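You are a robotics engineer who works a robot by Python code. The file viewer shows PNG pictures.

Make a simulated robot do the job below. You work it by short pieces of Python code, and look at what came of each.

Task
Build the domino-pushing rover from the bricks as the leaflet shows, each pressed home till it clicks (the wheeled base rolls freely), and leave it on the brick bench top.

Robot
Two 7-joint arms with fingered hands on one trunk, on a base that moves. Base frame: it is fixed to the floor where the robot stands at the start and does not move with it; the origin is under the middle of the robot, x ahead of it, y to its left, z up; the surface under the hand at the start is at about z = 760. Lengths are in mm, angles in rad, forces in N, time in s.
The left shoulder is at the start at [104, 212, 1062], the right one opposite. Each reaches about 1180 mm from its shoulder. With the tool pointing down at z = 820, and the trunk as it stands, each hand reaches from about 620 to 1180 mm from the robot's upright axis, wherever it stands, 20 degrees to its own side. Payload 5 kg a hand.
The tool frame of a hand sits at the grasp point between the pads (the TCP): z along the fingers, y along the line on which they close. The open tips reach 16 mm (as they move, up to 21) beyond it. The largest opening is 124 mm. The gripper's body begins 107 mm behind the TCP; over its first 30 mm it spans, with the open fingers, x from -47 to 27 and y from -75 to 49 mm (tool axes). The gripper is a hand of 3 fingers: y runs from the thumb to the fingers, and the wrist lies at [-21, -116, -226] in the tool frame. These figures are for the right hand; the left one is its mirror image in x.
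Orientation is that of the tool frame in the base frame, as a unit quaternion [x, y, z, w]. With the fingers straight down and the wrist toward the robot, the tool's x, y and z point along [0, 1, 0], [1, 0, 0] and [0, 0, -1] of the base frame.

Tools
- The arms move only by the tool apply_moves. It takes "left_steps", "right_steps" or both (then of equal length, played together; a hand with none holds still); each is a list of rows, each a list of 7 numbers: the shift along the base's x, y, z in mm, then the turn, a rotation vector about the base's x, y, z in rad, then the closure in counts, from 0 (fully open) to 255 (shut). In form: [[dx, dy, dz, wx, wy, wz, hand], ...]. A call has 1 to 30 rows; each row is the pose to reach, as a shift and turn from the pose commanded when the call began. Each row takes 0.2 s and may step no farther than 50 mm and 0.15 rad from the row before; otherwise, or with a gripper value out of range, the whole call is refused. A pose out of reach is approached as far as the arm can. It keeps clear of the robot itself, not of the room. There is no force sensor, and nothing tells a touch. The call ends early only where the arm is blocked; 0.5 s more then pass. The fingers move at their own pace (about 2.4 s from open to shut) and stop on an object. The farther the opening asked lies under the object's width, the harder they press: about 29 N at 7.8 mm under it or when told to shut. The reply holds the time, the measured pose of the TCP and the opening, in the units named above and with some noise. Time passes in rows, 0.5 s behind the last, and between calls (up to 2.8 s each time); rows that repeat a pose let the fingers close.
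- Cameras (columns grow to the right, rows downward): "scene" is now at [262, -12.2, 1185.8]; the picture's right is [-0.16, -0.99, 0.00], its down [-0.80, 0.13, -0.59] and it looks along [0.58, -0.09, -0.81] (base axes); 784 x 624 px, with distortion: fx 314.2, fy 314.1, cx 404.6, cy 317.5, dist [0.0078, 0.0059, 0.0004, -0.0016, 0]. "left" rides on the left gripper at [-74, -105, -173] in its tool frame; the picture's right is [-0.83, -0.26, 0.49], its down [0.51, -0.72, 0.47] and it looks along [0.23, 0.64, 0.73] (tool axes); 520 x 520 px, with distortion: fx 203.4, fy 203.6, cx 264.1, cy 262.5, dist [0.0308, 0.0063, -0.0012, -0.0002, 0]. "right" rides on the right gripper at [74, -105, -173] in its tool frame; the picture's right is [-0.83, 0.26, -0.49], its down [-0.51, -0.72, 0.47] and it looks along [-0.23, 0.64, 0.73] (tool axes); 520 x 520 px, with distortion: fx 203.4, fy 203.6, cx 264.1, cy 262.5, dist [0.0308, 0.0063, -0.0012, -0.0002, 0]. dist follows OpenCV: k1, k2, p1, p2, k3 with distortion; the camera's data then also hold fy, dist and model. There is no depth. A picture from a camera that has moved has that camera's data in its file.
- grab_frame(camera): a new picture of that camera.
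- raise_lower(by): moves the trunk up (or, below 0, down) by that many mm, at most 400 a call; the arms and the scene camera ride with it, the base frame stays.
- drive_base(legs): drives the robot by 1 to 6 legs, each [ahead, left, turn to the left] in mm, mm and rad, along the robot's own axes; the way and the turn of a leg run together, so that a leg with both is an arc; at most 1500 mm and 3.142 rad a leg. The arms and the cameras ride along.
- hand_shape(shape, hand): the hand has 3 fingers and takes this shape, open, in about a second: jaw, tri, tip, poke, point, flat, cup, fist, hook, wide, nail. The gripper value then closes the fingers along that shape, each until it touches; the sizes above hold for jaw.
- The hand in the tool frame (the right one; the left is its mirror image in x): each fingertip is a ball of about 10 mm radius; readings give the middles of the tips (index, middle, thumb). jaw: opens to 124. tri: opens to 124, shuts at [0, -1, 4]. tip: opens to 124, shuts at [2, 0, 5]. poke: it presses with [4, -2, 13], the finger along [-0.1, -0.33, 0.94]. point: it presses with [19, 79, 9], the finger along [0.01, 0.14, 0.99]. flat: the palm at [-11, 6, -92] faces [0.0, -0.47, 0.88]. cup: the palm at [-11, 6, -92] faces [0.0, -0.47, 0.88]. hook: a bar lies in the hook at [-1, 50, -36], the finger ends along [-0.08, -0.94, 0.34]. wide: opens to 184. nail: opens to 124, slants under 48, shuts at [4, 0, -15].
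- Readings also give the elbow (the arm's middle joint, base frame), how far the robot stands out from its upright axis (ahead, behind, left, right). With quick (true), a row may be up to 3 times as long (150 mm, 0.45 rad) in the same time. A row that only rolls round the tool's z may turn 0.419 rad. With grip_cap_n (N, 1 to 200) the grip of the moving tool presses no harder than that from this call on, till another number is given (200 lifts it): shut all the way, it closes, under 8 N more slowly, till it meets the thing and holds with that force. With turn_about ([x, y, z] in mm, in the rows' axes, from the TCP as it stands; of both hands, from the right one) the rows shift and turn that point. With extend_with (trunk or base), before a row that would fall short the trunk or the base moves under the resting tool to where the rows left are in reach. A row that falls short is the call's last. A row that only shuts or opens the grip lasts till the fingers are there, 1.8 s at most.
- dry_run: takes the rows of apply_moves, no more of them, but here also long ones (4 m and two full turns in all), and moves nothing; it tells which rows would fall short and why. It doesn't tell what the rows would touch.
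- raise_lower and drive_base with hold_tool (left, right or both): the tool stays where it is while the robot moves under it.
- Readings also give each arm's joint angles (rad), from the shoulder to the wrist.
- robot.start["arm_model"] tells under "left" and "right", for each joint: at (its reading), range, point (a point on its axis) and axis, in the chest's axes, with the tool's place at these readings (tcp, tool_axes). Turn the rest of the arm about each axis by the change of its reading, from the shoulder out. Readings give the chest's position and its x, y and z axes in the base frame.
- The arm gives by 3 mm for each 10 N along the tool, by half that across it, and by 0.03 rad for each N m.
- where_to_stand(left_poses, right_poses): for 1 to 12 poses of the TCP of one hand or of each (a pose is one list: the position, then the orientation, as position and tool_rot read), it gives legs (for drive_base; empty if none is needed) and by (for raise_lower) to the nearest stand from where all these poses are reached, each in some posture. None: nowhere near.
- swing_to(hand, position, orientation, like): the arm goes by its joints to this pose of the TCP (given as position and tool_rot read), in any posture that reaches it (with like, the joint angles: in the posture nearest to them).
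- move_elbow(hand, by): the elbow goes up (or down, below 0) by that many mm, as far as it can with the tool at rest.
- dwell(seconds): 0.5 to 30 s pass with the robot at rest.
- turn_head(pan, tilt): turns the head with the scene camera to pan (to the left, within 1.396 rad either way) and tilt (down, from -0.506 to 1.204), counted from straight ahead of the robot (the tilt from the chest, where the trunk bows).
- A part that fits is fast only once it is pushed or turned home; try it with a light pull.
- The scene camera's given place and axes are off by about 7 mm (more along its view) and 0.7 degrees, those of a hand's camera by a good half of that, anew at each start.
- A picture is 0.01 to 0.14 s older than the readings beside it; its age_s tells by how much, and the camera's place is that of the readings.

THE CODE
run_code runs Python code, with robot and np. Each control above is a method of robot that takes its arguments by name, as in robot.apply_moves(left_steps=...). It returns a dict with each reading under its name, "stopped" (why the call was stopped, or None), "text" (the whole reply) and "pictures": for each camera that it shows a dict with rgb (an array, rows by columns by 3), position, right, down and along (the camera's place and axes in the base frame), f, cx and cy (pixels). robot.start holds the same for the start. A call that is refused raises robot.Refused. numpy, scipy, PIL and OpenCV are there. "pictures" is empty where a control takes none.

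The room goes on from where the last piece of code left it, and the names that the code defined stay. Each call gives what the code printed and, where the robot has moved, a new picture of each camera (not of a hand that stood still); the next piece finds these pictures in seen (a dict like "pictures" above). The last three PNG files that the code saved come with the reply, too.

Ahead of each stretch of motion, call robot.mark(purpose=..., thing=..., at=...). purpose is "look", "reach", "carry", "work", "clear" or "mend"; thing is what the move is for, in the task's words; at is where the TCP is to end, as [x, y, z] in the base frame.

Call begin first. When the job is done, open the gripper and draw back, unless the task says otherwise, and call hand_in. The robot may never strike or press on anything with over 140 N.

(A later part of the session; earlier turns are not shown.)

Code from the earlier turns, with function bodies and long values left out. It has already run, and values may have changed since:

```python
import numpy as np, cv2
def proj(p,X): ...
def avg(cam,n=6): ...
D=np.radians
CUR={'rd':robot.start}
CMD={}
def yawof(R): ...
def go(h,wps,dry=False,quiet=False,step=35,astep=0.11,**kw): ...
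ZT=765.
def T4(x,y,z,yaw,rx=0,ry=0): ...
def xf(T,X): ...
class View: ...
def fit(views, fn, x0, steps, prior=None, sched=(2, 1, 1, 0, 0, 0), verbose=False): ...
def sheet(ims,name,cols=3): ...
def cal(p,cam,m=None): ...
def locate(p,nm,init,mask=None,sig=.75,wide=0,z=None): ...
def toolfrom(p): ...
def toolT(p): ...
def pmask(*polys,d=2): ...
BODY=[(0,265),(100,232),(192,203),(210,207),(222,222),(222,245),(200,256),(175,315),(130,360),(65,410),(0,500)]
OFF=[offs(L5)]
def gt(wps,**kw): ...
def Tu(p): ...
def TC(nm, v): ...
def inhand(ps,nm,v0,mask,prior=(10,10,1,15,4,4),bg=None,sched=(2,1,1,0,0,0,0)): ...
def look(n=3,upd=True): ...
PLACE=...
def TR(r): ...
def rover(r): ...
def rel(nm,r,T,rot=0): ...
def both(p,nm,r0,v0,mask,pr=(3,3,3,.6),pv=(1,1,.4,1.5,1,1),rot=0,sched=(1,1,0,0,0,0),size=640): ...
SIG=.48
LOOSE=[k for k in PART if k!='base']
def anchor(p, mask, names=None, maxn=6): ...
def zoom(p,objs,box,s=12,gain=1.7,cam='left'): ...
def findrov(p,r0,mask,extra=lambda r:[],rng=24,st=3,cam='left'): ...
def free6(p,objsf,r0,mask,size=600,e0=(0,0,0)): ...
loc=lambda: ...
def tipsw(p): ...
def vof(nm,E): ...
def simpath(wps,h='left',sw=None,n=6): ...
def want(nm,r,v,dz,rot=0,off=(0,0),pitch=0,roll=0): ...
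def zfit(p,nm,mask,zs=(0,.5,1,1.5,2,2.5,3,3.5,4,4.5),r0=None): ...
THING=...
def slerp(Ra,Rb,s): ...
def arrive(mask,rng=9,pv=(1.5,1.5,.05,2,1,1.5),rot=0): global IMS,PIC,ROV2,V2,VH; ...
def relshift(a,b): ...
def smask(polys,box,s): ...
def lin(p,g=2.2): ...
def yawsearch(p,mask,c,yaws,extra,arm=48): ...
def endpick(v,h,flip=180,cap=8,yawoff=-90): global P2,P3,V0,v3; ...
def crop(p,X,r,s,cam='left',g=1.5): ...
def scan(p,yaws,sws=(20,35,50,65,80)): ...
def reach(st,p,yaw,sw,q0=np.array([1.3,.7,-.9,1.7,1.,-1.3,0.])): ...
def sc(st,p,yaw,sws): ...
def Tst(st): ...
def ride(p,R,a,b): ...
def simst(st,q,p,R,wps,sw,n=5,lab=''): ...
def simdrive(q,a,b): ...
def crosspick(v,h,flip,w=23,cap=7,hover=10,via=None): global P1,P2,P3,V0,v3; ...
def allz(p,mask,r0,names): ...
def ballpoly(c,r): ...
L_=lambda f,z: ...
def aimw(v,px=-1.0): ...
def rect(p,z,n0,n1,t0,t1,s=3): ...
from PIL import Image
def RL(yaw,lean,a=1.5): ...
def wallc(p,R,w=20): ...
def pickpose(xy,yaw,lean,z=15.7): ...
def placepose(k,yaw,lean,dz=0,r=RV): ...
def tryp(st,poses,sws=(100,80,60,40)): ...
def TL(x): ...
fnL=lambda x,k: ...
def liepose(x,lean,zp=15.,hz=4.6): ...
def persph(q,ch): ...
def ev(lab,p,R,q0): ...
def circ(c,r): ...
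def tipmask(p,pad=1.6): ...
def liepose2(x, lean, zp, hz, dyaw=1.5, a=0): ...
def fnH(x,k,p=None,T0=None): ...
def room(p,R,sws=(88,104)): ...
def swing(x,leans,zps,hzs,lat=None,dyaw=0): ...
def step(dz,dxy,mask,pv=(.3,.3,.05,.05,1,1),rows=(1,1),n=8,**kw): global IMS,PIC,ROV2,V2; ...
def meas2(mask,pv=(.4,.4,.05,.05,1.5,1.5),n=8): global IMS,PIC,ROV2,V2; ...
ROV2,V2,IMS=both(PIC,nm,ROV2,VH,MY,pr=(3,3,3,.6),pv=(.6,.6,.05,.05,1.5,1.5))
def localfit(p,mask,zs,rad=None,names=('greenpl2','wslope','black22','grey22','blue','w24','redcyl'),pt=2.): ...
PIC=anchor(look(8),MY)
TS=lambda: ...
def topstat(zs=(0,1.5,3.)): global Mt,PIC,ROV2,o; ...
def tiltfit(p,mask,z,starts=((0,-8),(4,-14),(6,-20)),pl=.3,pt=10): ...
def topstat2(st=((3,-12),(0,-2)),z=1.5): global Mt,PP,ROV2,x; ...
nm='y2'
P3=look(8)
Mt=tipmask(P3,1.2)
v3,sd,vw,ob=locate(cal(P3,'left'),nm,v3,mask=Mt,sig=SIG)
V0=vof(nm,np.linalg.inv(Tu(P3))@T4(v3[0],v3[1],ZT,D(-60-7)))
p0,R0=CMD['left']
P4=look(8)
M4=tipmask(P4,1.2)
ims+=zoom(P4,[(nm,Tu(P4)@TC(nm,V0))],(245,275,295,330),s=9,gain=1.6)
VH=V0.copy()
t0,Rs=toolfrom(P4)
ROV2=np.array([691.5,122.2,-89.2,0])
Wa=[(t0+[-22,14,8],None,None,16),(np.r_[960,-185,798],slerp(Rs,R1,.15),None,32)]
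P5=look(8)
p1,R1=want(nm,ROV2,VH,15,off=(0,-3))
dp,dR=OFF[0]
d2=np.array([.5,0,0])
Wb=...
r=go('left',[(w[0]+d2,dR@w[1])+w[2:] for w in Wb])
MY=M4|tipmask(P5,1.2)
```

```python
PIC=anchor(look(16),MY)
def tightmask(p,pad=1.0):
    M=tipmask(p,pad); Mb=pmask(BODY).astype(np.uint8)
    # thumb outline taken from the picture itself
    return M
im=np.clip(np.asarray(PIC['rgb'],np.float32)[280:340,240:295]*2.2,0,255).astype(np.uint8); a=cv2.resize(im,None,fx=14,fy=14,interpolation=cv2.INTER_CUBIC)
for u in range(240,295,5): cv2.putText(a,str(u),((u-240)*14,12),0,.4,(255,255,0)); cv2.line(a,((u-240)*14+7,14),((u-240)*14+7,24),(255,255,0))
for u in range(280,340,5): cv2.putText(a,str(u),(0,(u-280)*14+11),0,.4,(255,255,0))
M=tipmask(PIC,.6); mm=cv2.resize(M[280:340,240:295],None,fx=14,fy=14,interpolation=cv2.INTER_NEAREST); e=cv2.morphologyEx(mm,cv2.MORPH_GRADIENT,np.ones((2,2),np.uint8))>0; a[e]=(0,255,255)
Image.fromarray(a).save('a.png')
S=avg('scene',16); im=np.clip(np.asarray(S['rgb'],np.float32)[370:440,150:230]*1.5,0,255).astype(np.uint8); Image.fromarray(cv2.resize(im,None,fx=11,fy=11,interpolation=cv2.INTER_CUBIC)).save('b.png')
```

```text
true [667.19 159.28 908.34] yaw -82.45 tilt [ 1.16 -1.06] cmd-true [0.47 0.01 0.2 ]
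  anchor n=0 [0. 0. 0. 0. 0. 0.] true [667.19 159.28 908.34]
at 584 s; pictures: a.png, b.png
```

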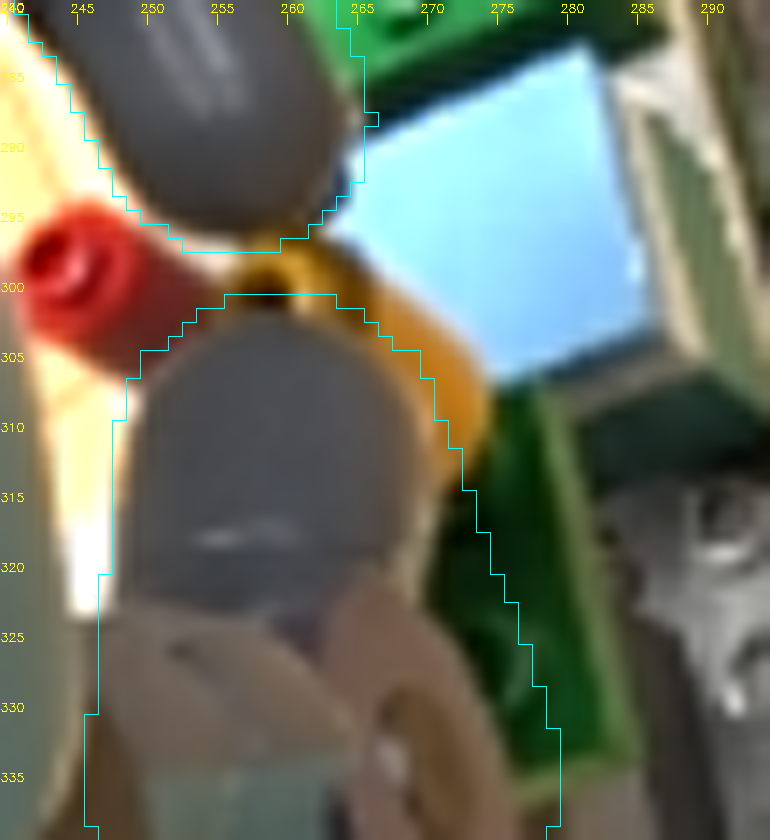

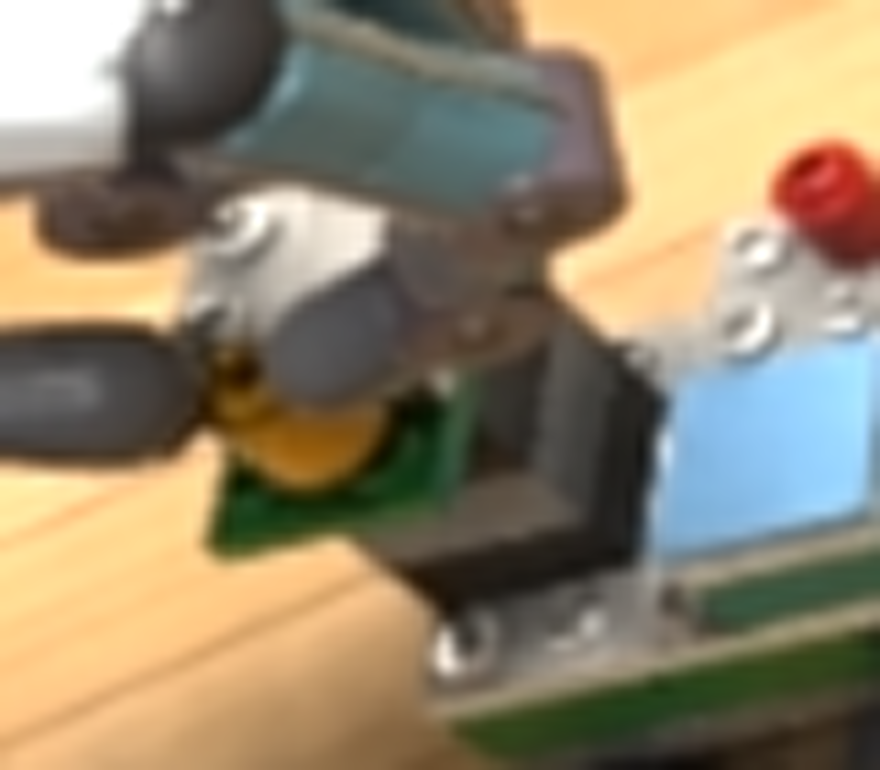

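```python
THB=pmask([(248,306),(252,303),(256,302),(261,302),(265,303),(268,306),(269,310),(270,316),(270,322),(274,326),(277,333),(278,345),(270,362),(246,362),(246,322)],d=1)
def m2(p):
    q=cal(p,'left'); T=toolT(p); t=np.array(p['rd']['left_fingertips'],float); M=pmask(BODY).astype(np.uint8)|THB
    for s in np.linspace(0,1,12):
        X=xf(T,t[0]+np.array([0,25,-12])*s); uv=proj(q,X[None])[0]; M|=circ(uv,(9.3+1.2*s)*q['f']/((X-q['position'])@q['along'])+.9)
    return M
def smask2(qs,p,shift):
    T=toolT(p); t=np.array(p['rd']['left_fingertips'],float); M=np.zeros((624,784),np.uint8)
    for a,b,r0,r1 in ((t[0],t[0]+[0,25,-12],9.3,11),(t[2],t[2]+[1,-24,-5],10.2,12),(t[0]+[0,25,-12],[-3,47,-60],13,14),([-3,47,-60],[0,40,-100],15,22),([0,40,-100],[10,-60,-170],24,40),(t[1],[13,25,-42],12,13),(t[2]+[1,-24,-5],[0,-52,-55],14,18),([0,-52,-55],[-3,-45,-100],18,26)):
        for s in np.linspace(0,1,14):
            X=xf(T,np.array(a,float)*(1-s)+np.array(b,float)*s)+shift; uv=proj(qs,X[None])[0]; rr=(r0+(r1-r0)*s)*qs['f']/((X-qs['position'])@qs['along'])+1.2
            cv2.circle(M,(int(round(uv[0]*8)),int(round(uv[1]*8))),int(rr*8),1,-1,cv2.LINE_8,3)
    return M
RS=None
def joint(p,e0,pe=(2,2,1.,3,3),n=16,show=True):
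    global RS,ROV2
    S=avg('scene',n); qs=cal(S,'scene'); ML=m2(p)
    if RS is None: RS=np.r_[ROV2[:3],0]
    oth=lambda r:[o for o in rover(r) if o[0]!=nm]
    part=lambda r,e:[(nm,TR(r)@T4(*PLACE[nm],0)@T4(e[0],e[1],e[2],0,D(e[3]),D(e[4])))]
    for it in range(2):
        MS=smask2(qs,p,np.r_[RS[:2]-ROV2[:2],RS[3]-ROV2[3]])
        f1=lambda x,k:oth(x)+part(x,e0); vs=View(qs,f1(RS,0),mask=MS,sig=.7,pad=6,SS=8)
        RS,_=fit([vs],f1,RS,(.5,.5,.4,.5),prior=(4,4,3,1.),sched=(1,0,0,0))
    def fn(x,k): r=x[:4] if k==0 else x[4:8]; return oth(r)+part(r,x[8:])
    x0=np.r_[ROV2,RS,e0]; vl=View(cal(p,'left'),fn(x0,0),mask=ML,sig=SIG,pad=6,SS=6); vs=View(qs,fn(x0,1),mask=MS,sig=.7,pad=5,SS=10)
    x,sd=fit([vl,vs],fn,x0,(.3,.3,.3,.3,.5,.5,.4,.5,.3,.3,.3,1,1),prior=np.r_[2,2,1,.6,2,2,1,1,pe],sched=(1,0,0,0,0,0))
    print('   joint: rover',np.round(x[:4],2),'scene',np.round(x[4:8],2),'\n   part x,y,z,rx,ry',np.round(x[8:],2),'+-',np.round(sd[8:],2))
    u=proj(qs,xf(TR(RS),np.array(PLACE[nm])+[0,0,8])[None])[0].astype(int)
    sheet(zoom(p,fn(x,0),(250,285,295,330),s=12,gain=1.8)+zoom(S,fn(x,1),(u[0]-18,u[1]-18,u[0]+18,u[1]+18),s=15,gain=1.5,cam='scene'),'a.png',2)
    return x[8:],x[:4]
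MY=m2(PIC)
ROV2,V2,IMS=both(PIC,nm,ROV2,VH,MY,pr=(3,3,3,.6),pv=(1,1,.05,.05,3,3))
e=rel(nm,ROV2,Tu(PIC)@TC(nm,V2),0)
ej,rj=joint(PIC,np.array(e)[[0,1,2,4,5]])
```

```text
rover [692.75 122.4  -89.35  -0.15] +- [0.04 0.05 0.04 0.09] hand [ -3.03  -2.12 -12.51  -7.04   2.26   2.09] +- [0.13 0.07 0.05 0.05 0.47 0.73] rms 8.1
  REL(x,y,z,yaw,rx,ry) [-0.09 -3.02 15.01 -0.09  3.14  1.28]
   joint: rover [692.68 122.47 -89.3   -0.03] scene [692.94 122.76 -89.24  -1.48] 
   part x,y,z,rx,ry [-0.32 -3.21 15.59  3.25  0.75] +- [0.2  0.16 0.21 0.46 0.69]
at 584 s; pictures: a.png
```

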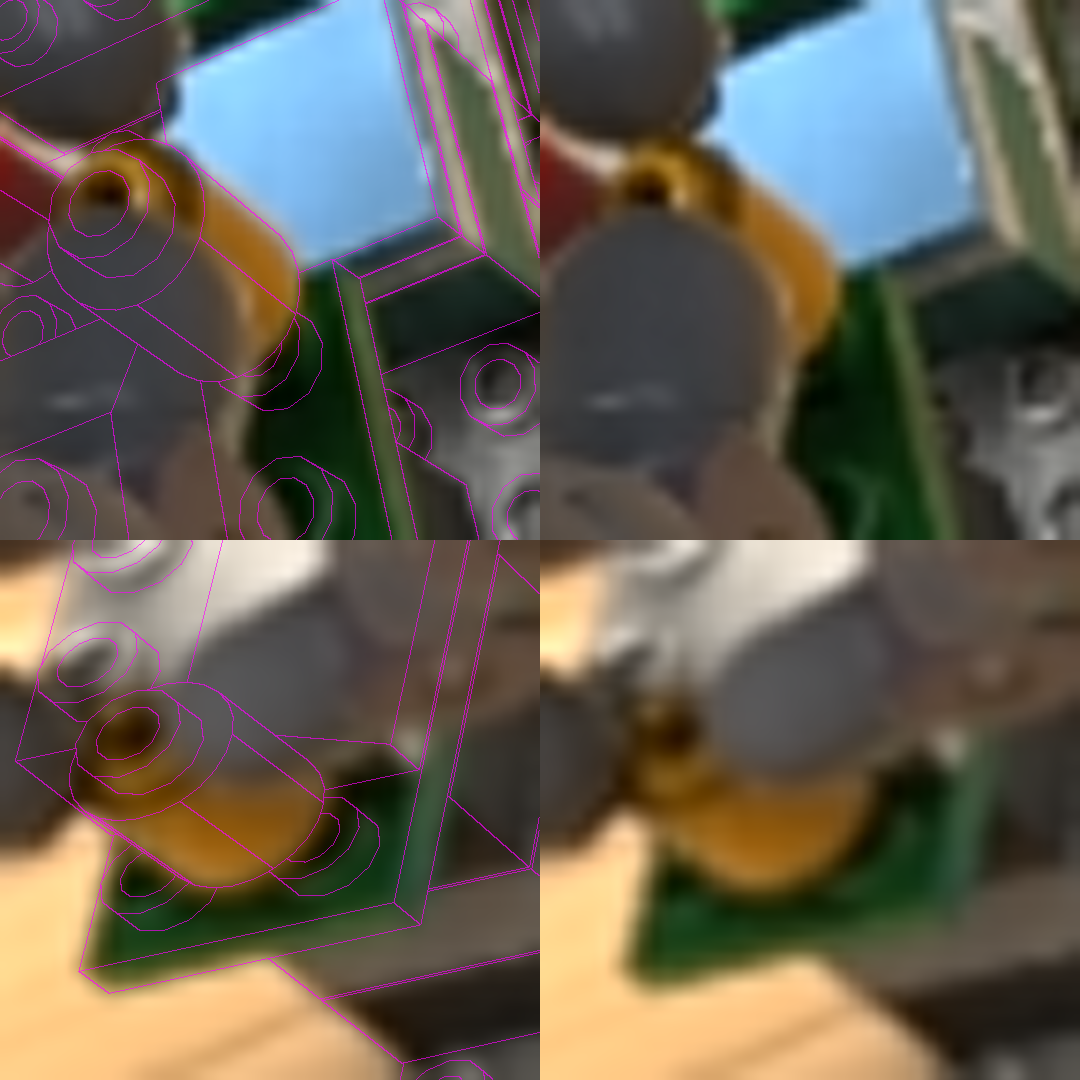

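```python
VH=np.array([-3.25,-2.25,-12.15,-7.04,2.2,1.9]); print(rel(nm,ROV2,Tu(PIC)@TC(nm,VH),0))
pw,Rw_=want(nm,ROV2,VH,6.4,0,(0,-.6)); pm,_=want(nm,ROV2,VH,9.5,0,(0,-.9))
robot.mark(purpose='carry',thing=THING[nm],at=[float(pw[0]),float(pw[1]),float(pw[2]-6.4)])
gt([(pm,Rw_,None,3.2),(pw,Rw_,None,1.7),(None,None,None)],quiet=True)
def meas3(pv=(.4,.4,.05,.05,1.5,1.5),pe=(2,2,1.,3,3)):
    global PIC,ROV2,V2,IMS,MY,ej
    PIC=anchor(look(12),MY); MY=m2(PIC)
    ROV2=findrov(PIC,ROV2,MY,lambda r:[(nm,Tu(PIC)@TC(nm,VH))],rng=4,st=1)
    ROV2,V2,IMS=both(PIC,nm,ROV2,VH,MY,pr=(3,3,3,.6),pv=pv)
    print('   tips',CUR['rd']['left_fingertips'],CUR['rd']['left_width'],'hand z %.2f e_z %.2f'%(toolfrom(PIC)[0][2]-ROV2[3],toolfrom(PIC)[0][2]-ROV2[3]-CMD['left'][0][2]))
    e=np.array(rel(nm,ROV2,Tu(PIC)@TC(nm,V2),0)); ej,_=joint(PIC,e[[0,1,2,4,5]],pe)
meas3()
```

```text
[-0.27 -3.19 15.36 -0.09  3.1   1.08]
  true [670.13 158.76 899.36] yaw -82.30 tilt [-1.5  -2.25] cmd-true [0.79 0.54 0.14]
  anchor n=0 [0. 0. 0. 0. 0. 0.] true [670.13 158.76 899.36]
  roll search [(0.113, 0.0), (0.128, -1.0), (0.129, 1.0), (0.157, -2.0)]
rover [692.46 122.1  -89.29  -0.21] +- [0.04 0.06 0.04 0.1 ] hand [ -3.3   -2.4  -12.15  -7.04   1.36   1.4 ] +- [0.13 0.08 0.05 0.05 0.44 0.78] rms 8.2
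  REL(x,y,z,yaw,rx,ry) [ 0.3  -0.78  6.5  -0.09 -0.34 -0.68]
   tips [[-6.3, 11.2, -13.6], [11.6, -3.7, -64.4], [-3.6, -17.0, -16.0]] 6.6 hand z 899.57 e_z 0.07
   joint: rover [692.38 122.13 -89.29  -0.1 ] scene [692.76 122.75 -89.26  -1.4 ] 
   part x,y,z,rx,ry [ 0.74 -0.47  5.65 -0.8  -0.26] +- [0.2  0.14 0.25 0.51 0.8 ]
at 585 s; pictures: scene, left, a.png
```

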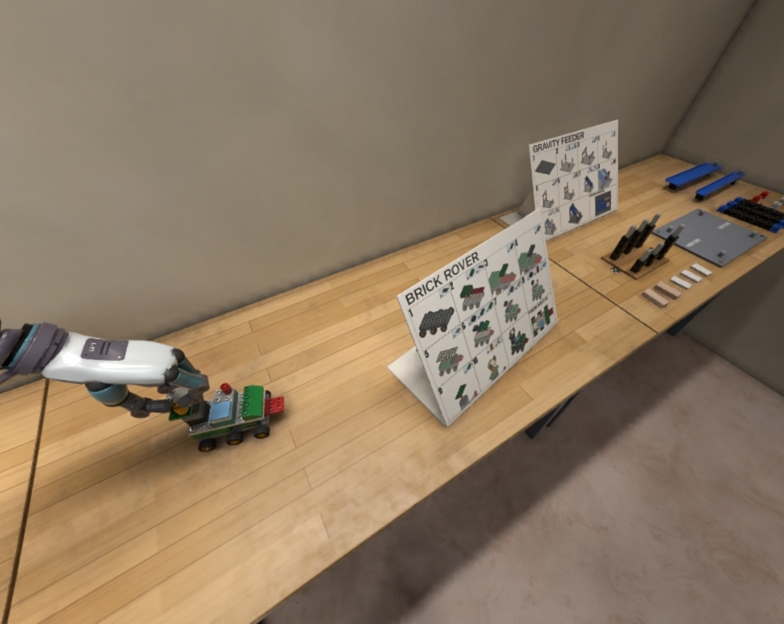

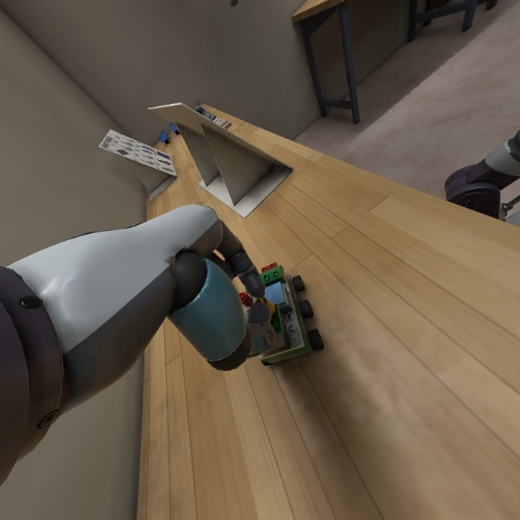

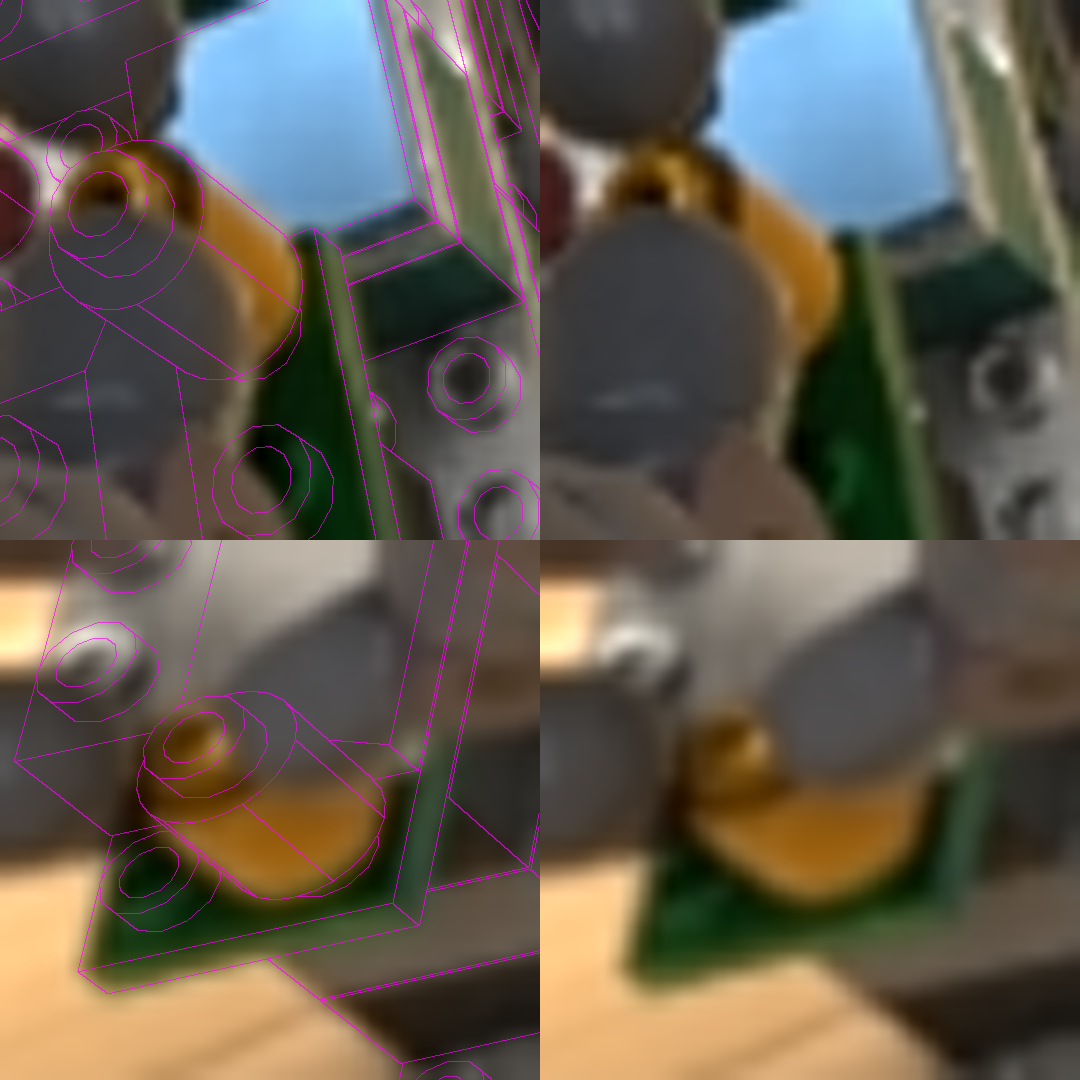

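```python
VH=V2.copy(); VH[2]=-12.5; VH[0]+=.2; VH[1]+=.15
p0,R0=CMD['left']; Rr=TR(ROV2)[:3,:3]
robot.mark(purpose='work',thing=THING[nm],at=[670.5,159.,893.])
r=go('left',[(p0+Rr@np.r_[-.3,.35,-z],None,None) for z in (.5,1.4,2.5,3.6)],quiet=True)
meas3(pv=(.4,.4,.3,.05,1.5,1.5))
```

```text
true [670.93 159.62 896.71] yaw -82.35 tilt [-1.52 -2.17] cmd-true [ 0.34 -0.02 -0.8 ]
  anchor n=0 [0. 0. 0. 0. 0. 0.] true [670.93 159.62 896.71]
  roll search [(0.116, -2.0), (0.121, -1.0), (0.137, -3.0), (0.162, 0.0)]
rover [692.59 123.59 -89.34   0.08] +- [0.04 0.05 0.03 0.09] hand [ -2.93  -2.36 -12.43  -7.04   0.38   2.75] +- [0.18 0.12 0.25 0.05 0.5  0.87] rms 7.9
  REL(x,y,z,yaw,rx,ry) [ 1.1  -0.26  3.29 -0.12 -1.5   0.62]
   tips [[-6.3, 11.2, -13.6], [11.6, -3.7, -64.4], [-2.6, -17.0, -16.9]] 7.1 hand z 896.63 e_z 0.72
   joint: rover [692.58 123.56 -89.33   0.02] scene [692.49 124.28 -89.28  -0.66] 
   part x,y,z,rx,ry [ 0.69 -0.36  3.13 -2.33  3.  ] +- [0.22 0.14 0.23 0.52 0.95]
at 587 s; pictures: scene, a.png
```

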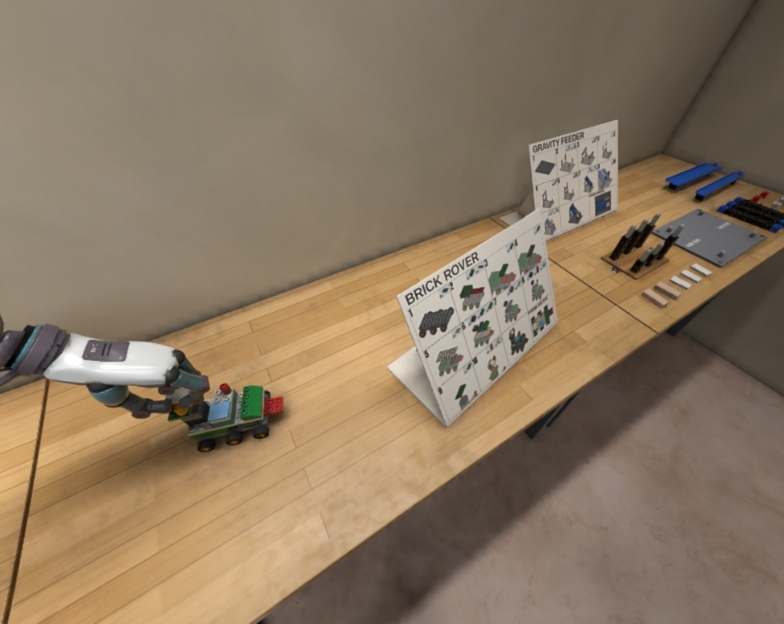

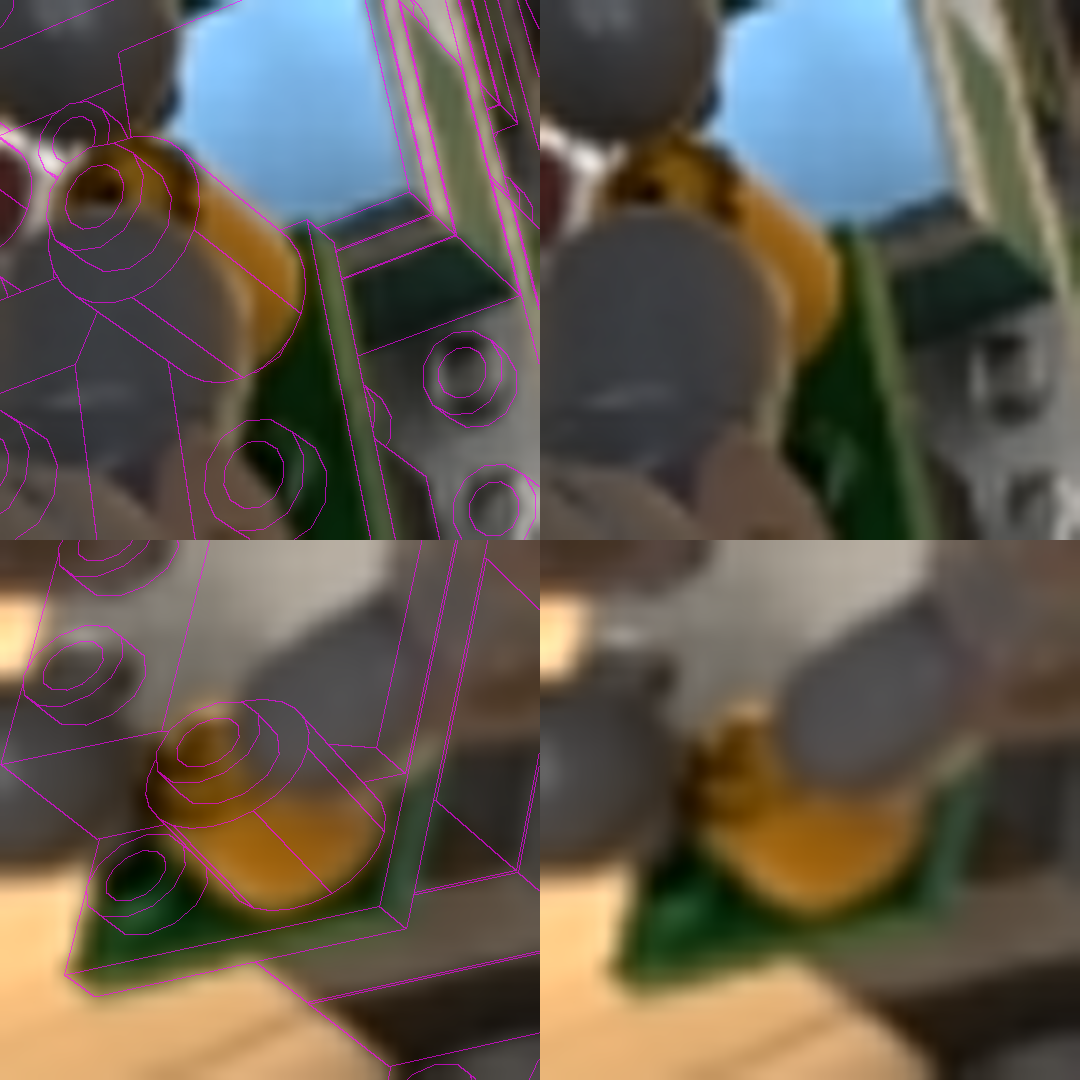

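```python
p0,R0=CMD['left']
r=go('left',[(p0+[0,0,-z],None,None) for z in (.8,2.,3.3,4.4)],quiet=True,grip_cap_n=8)
VH=V2.copy(); meas3(pv=(.6,.6,.6,.05,2,2),pe=(2,2,2,4,4))
```

```text
true [671.01 159.51 892.51] yaw -82.25 tilt [-1.46 -2.23] cmd-true [ 0.26  0.09 -1.  ]
  anchor n=0 [0. 0. 0. 0. 0. 0.] true [671.01 159.51 892.51]
  roll search [(0.14, 0.0), (0.14, -1.0), (0.165, -2.0), (0.172, 1.0)]
rover [692.22 123.45 -89.19  -0.82] +- [0.04 0.05 0.04 0.1 ] hand [ -2.73  -3.82 -12.68  -7.04   5.29   5.27] +- [0.22 0.15 0.33 0.05 0.61 0.8 ] rms 8.4
  REL(x,y,z,yaw,rx,ry) [ 0.9  -0.37 -0.19 -0.12  3.12  3.66]
   tips [[-6.3, 11.2, -13.6], [11.9, -2.9, -70.9], [-2.6, -17.0, -16.9]] 7.3 hand z 893.33 e_z 1.82
   joint: rover [692.22 123.42 -89.16  -0.9 ] scene [692.83 123.15 -89.23  -1.47] 
   part x,y,z,rx,ry [-0.13 -0.84  0.99  4.02  4.81] +- [0.21 0.16 0.24 0.51 0.82]
at 588 s; pictures: scene, left, a.png
```

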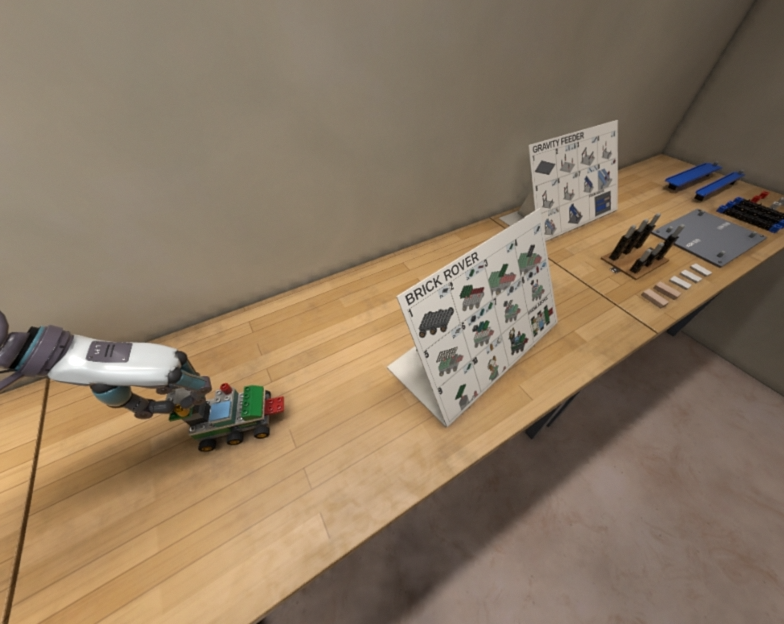

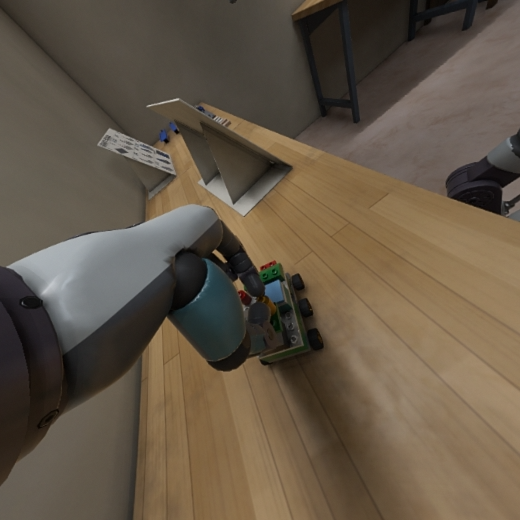

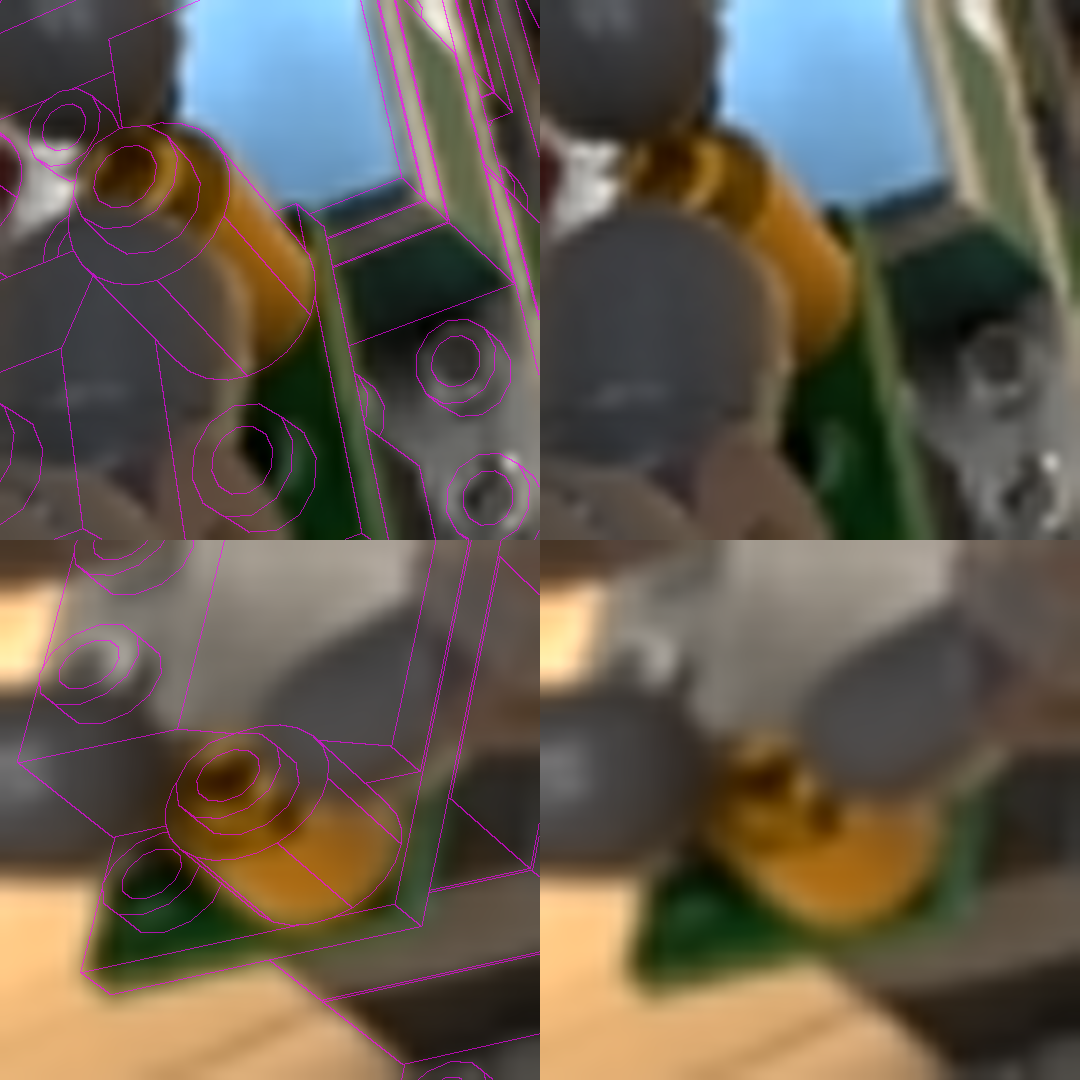

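```python
p0,R0=CMD['left']
r=go('left',[(p0+[0,0,-z],None,None) for z in (1.4,2.9,2.9)],quiet=True,grip_cap_n=9)
VH=V2.copy(); meas3(pv=(.6,.6,.6,.05,3,3),pe=(2,2,2,5,5)); PP=PIC; zfit(PP,nm,MY,zs=(-1,-.5,0,.5,1,1.5,2,2.5))
```

```text
true [671.88 158.37 891.77] yaw -82.33 tilt [-1.44 -2.28] cmd-true [-0.61  1.23 -3.16]
  anchor n=0 [0. 0. 0. 0. 0. 0.] true [671.88 158.37 891.77]
  roll search [(0.134, 1.0), (0.138, 2.0), (0.156, 0.0), (0.177, -1.0)]
rover [692.65 121.44 -89.24  -0.69] +- [0.04 0.06 0.04 0.1 ] hand [ -2.5   -4.3  -13.05  -7.04   4.24   2.32] +- [0.27 0.16 0.41 0.05 0.61 0.93] rms 8.5
  REL(x,y,z,yaw,rx,ry) [ 0.87 -0.52 -1.43 -0.11  2.46  0.56]
   tips [[-6.3, 11.2, -13.6], [11.9, -2.9, -70.9], [-2.6, -17.0, -16.9]] 7.6 hand z 892.46 e_z 3.85
   joint: rover [692.57 121.51 -89.21  -0.56] scene [692.62 121.83 -89.2   -1.09] 
   part x,y,z,rx,ry [ 0.37 -1.26  0.04  1.91 -1.07] +- [0.2  0.19 0.25 0.59 0.8 ]
   zfit [0.53 0.55 0.57 0.59 0.64 0.67 0.68 0.7 ] -> 12.41
at 588 s; pictures: scene, a.png
```

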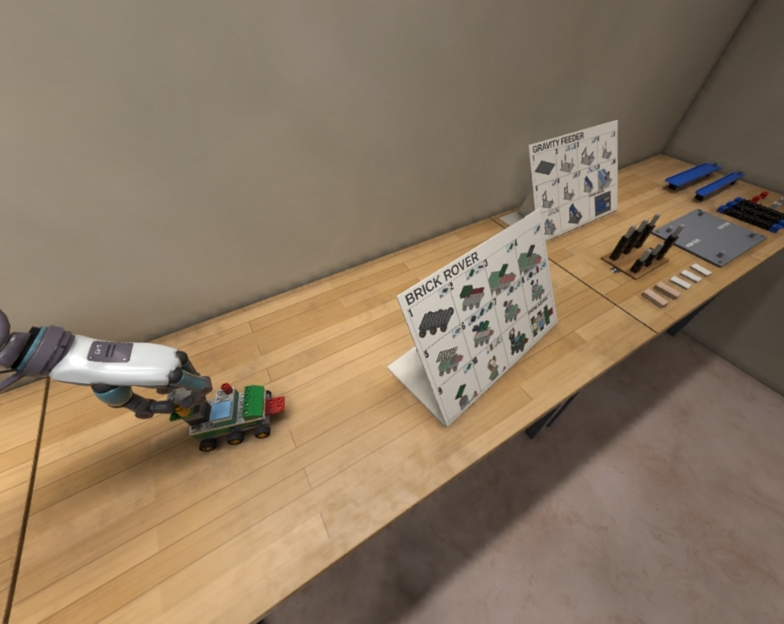

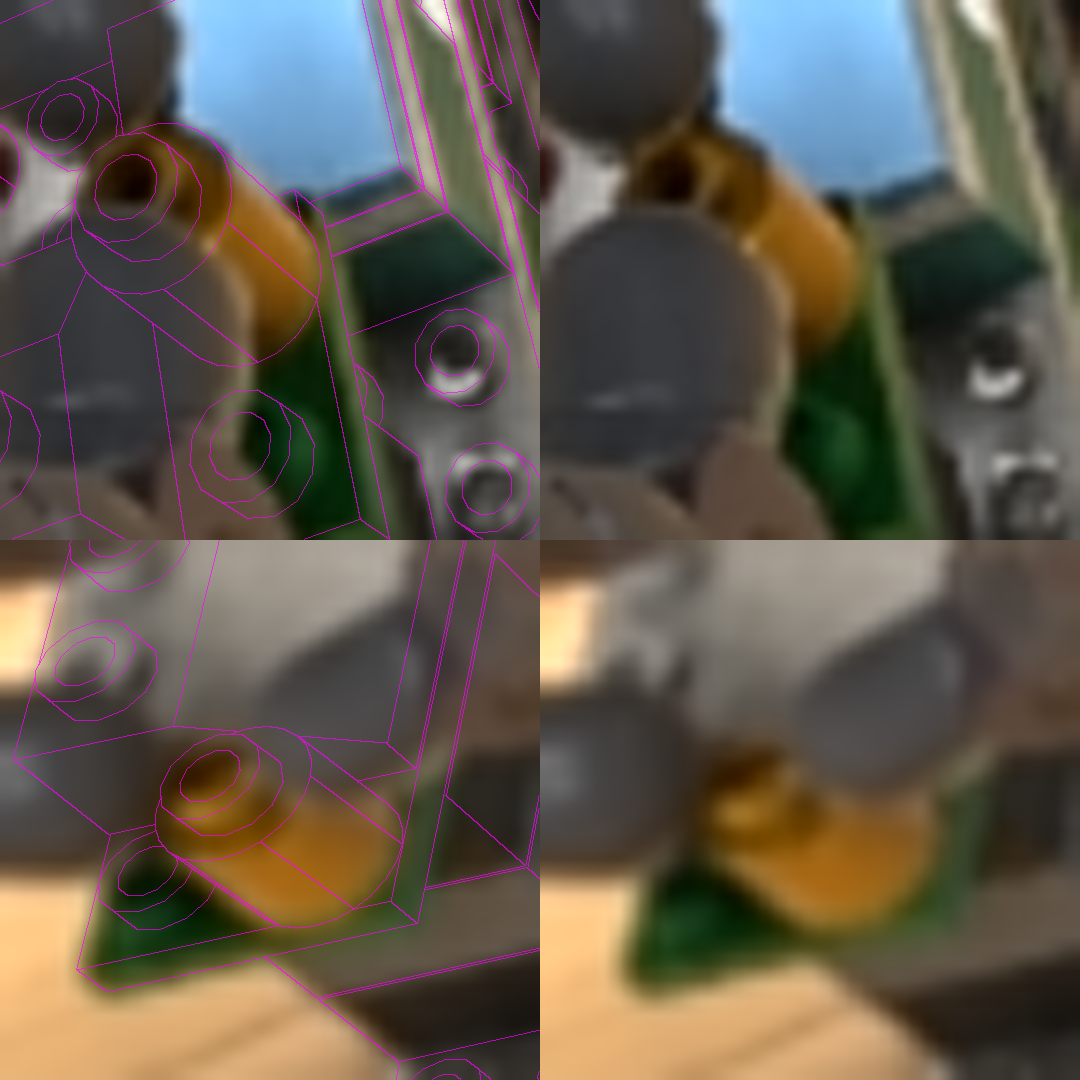

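```python
S=avg('scene',24); qs=cal(S,'scene'); PP=anchor(look(24,upd=False),MY)
TOP=['greenpl2','wslope','y1']
def fnp(x,k):
    r=x[:4] if k==0 else x[4:8]; Tp=TR(r)@T4(-48,0,92.8,0)@T4(x[8],x[9],x[10],0,D(x[11]),D(x[12]))@T4(48,0,-92.8,0)
    return [o for o in rover(r) if o[0] not in TOP+[nm]]+[(n,Tp@T4(*PLACE[n],0)) for n in TOP]+[(nm,Tp@T4(*PLACE[nm],0)@T4(x[13],x[14],x[15],0,D(x[16]),D(x[17])))]
x0=np.r_[ROV2,RS,0,0,0,0,0,.3,-1,0,2,0]; MS=smask2(qs,PP,np.r_[RS[:2]-ROV2[:2],RS[3]-ROV2[3]])
vl=View(cal(PP,'left'),fnp(x0,0),mask=MY,sig=SIG,pad=6,SS=6); vs=View(qs,fnp(x0,1),mask=MS,sig=.7,pad=5,SS=10)
x,sd=fit([vl,vs],fnp,x0,(.3,.3,.3,.3,.5,.5,.4,.5,.3,.3,.3,.7,.7,.3,.3,.3,1,1),prior=np.r_[2,2,1,.6,2,2,1,1,1,1,1,3,3,2,2,2,5,5],sched=(1,0,0,0,0,0))
print('plate',np.round(x[8:13],2),np.round(sd[8:13],2),'\npart on plate',np.round(x[13:],2),np.round(sd[13:],2))
u=proj(qs,xf(TR(RS),np.array(PLACE[nm])+[0,0,8])[None])[0].astype(int)
nomin=lambda r:[o for o in rover(r) if o[0]!=nm]+[(nm,TR(r)@T4(*PLACE[nm],0))]
sheet([zoom(PP,fnp(x,0),(250,285,300,335),s=12,gain=1.8)[0]]+zoom(PP,nomin(x[:4]),(250,285,300,335),s=12,gain=1.8)+[zoom(S,fnp(x,1),(u[0]-20,u[1]-20,u[0]+20,u[1]+20),s=15,gain=1.5,cam='scene')[0]]+zoom(S,nomin(x[4:8]),(u[0]-20,u[1]-20,u[0]+20,u[1]+20),s=15,gain=1.5,cam='scene'),'a.png',3)
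xx,ii=free6(PP,loc(),ROV2,MY|circ((268,305),13))
```

```text
true [671.88 158.37 891.77] yaw -82.33 tilt [-1.44 -2.28] cmd-true [-0.61  1.23 -3.16]
  anchor n=0 [0. 0. 0. 0. 0. 0.] true [671.88 158.37 891.77]
plate [ 0.12 -0.98 -1.83 -2.18 -0.94] [0.1  0.12 0.22 0.41 0.47] 
part on plate [ 0.46 -0.61  0.66  4.04 -0.15] [0.22 0.18 0.28 0.63 0.8 ]
rover x,y,yaw,dz,roll,pitch [692.8  121.3  -89.29  -0.92   0.12  -0.05] rms 8.4
at 588 s; pictures: a.png
```

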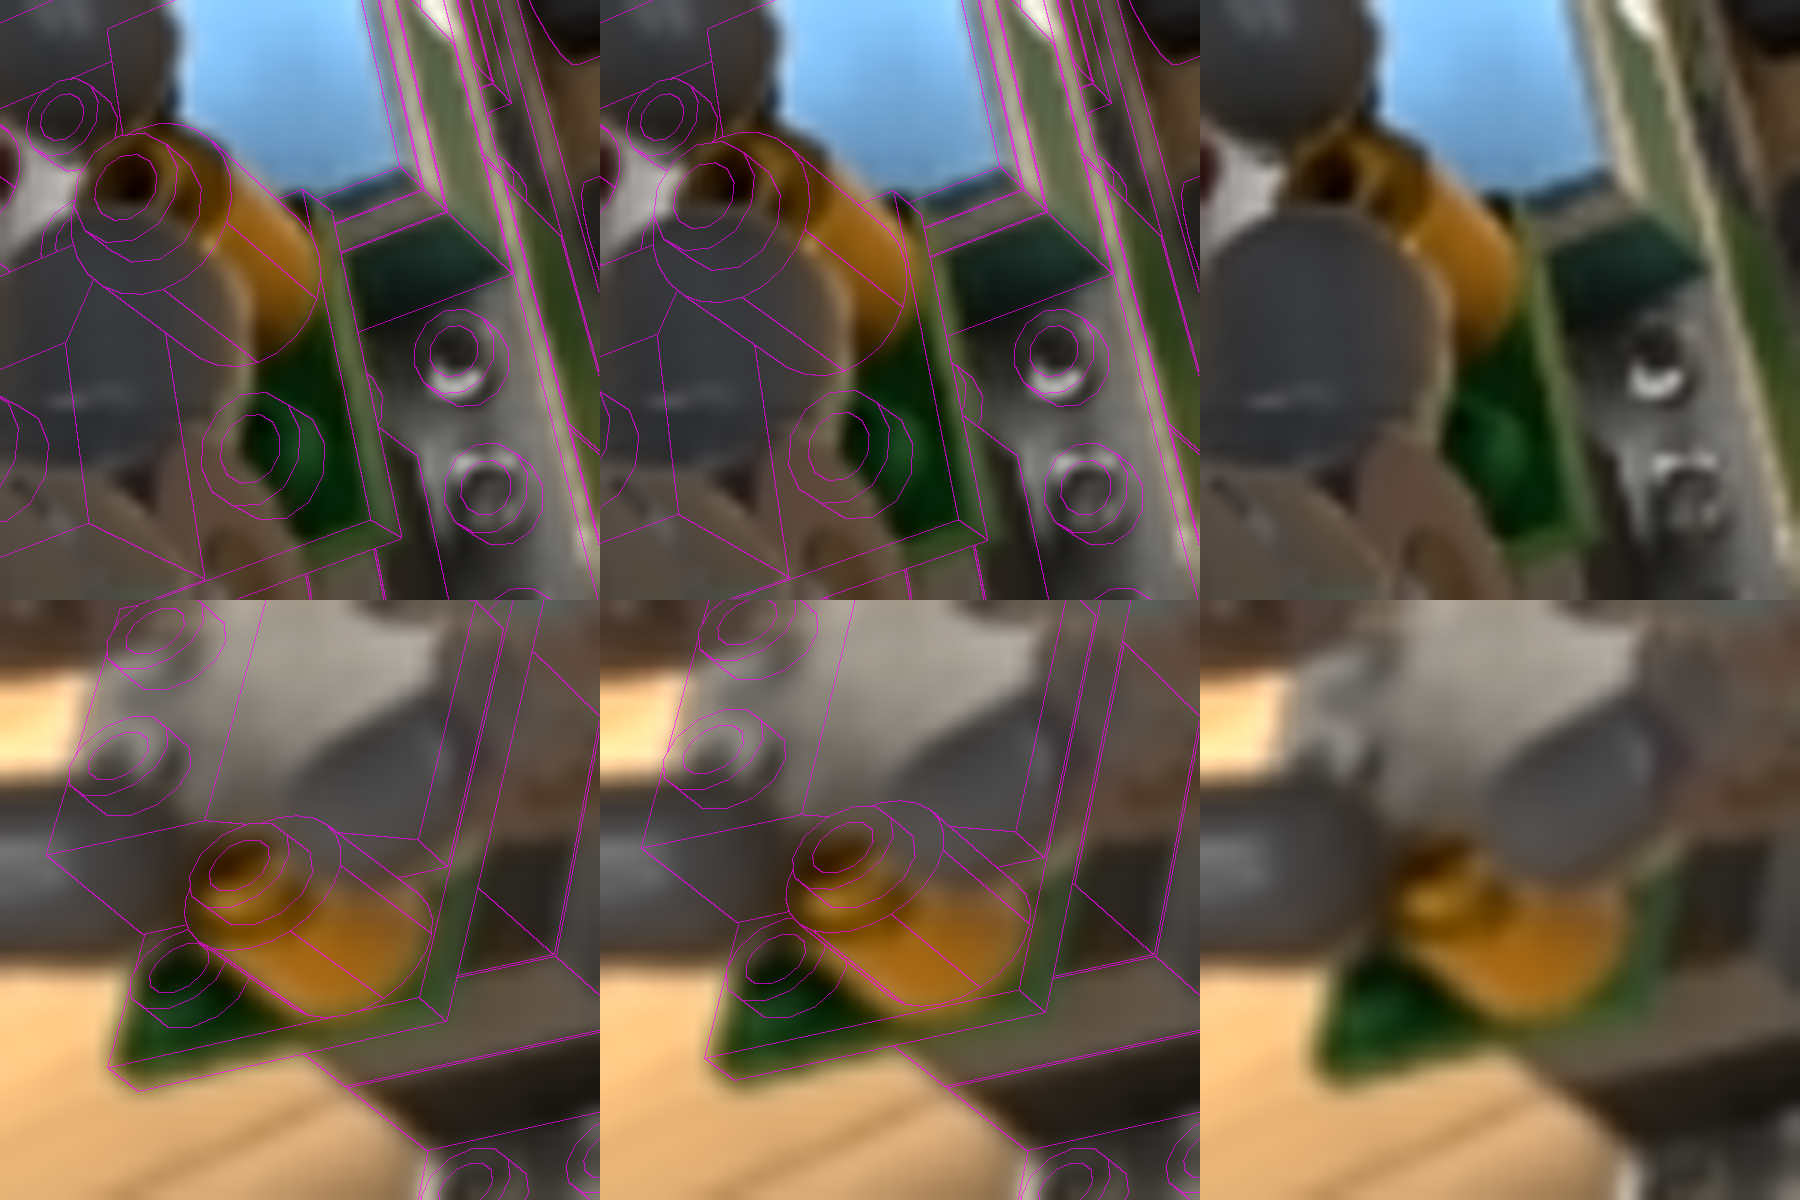

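```python
p0,R0=CMD['left']
r=go('left',[(p0+[0,0,z],None,None) for z in (2.,3.9,3.9)],quiet=True,grip_cap_n=7)
def platefit(y0=(.3,-.5,0,2,0)):
    global S,PP,ROV2,RS,MY
    PP=anchor(look(20,upd=False),MY); MY=m2(PP); S=avg('scene',20); qs=cal(S,'scene')
    ROV2=findrov(PP,ROV2,MY,rng=4,st=1); xx,_=free6(PP,loc(),ROV2,MY|circ((268,305),13)); RS[:2]+=xx[:2]-ROV2[:2] if False else 0; d=xx[1]-ROV2[1]; ROV2=xx[:4].copy(); RS[1]=ROV2[1]+.4
    x0=np.r_[ROV2,RS,0,0,0,0,0,y0]; MS=smask2(qs,PP,np.r_[RS[:2]-ROV2[:2],RS[3]-ROV2[3]])
    vl=View(cal(PP,'left'),fnp(x0,0),mask=MY,sig=SIG,pad=6,SS=6); vs=View(qs,fnp(x0,1),mask=MS,sig=.7,pad=5,SS=10)
    x,sd=fit([vl,vs],fnp,x0,(.3,.3,.3,.3,.5,.5,.4,.5,.3,.3,.3,.7,.7,.3,.3,.3,1,1),prior=np.r_[2,2,1,.6,2,2,1,1,1,1,1,3,3,2,2,2,5,5],sched=(1,1,0,0,0,0,0))
    print('plate',np.round(x[8:13],2),np.round(sd[8:13],2),'\npart on plate',np.round(x[13:],2),np.round(sd[13:],2),'e_z %.2f'%(toolfrom(PP)[0][2]-x[3]-CMD['left'][0][2]))
    RS=x[4:8].copy(); u=proj(qs,xf(TR(RS),np.array(PLACE[nm])+[0,0,8])[None])[0].astype(int)
    sheet(zoom(PP,nomin(x[:4]),(250,285,300,335),s=12,gain=1.8)+zoom(S,nomin(x[4:8]),(u[0]-24,u[1]-26,u[0]+24,u[1]+22),s=12,gain=1.5,cam='scene'),'a.png',2); return x
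x=platefit()
```

```text
true [670.65 158.53 892.71] yaw -82.38 tilt [-1.48 -2.29] cmd-true [ 0.61  1.08 -0.2 ]
  anchor n=0 [0. 0. 0. 0. 0. 0.] true [670.65 158.53 892.71]
  roll search [(0.156, 0.0), (0.165, -1.0), (0.183, 1.0), (0.193, -2.0)]
rover x,y,yaw,dz,roll,pitch [692.63 121.26 -89.32   0.02   0.54  -0.08] rms 8.4
plate [-0.12 -1.59 -1.07 -0.72  0.55] [0.1  0.12 0.23 0.41 0.5 ] 
part on plate [ 0.14 -0.71  1.07  2.49 -0.51] [0.22 0.16 0.29 0.65 0.92] e_z 0.27
at 590 s; pictures: scene, a.png
```

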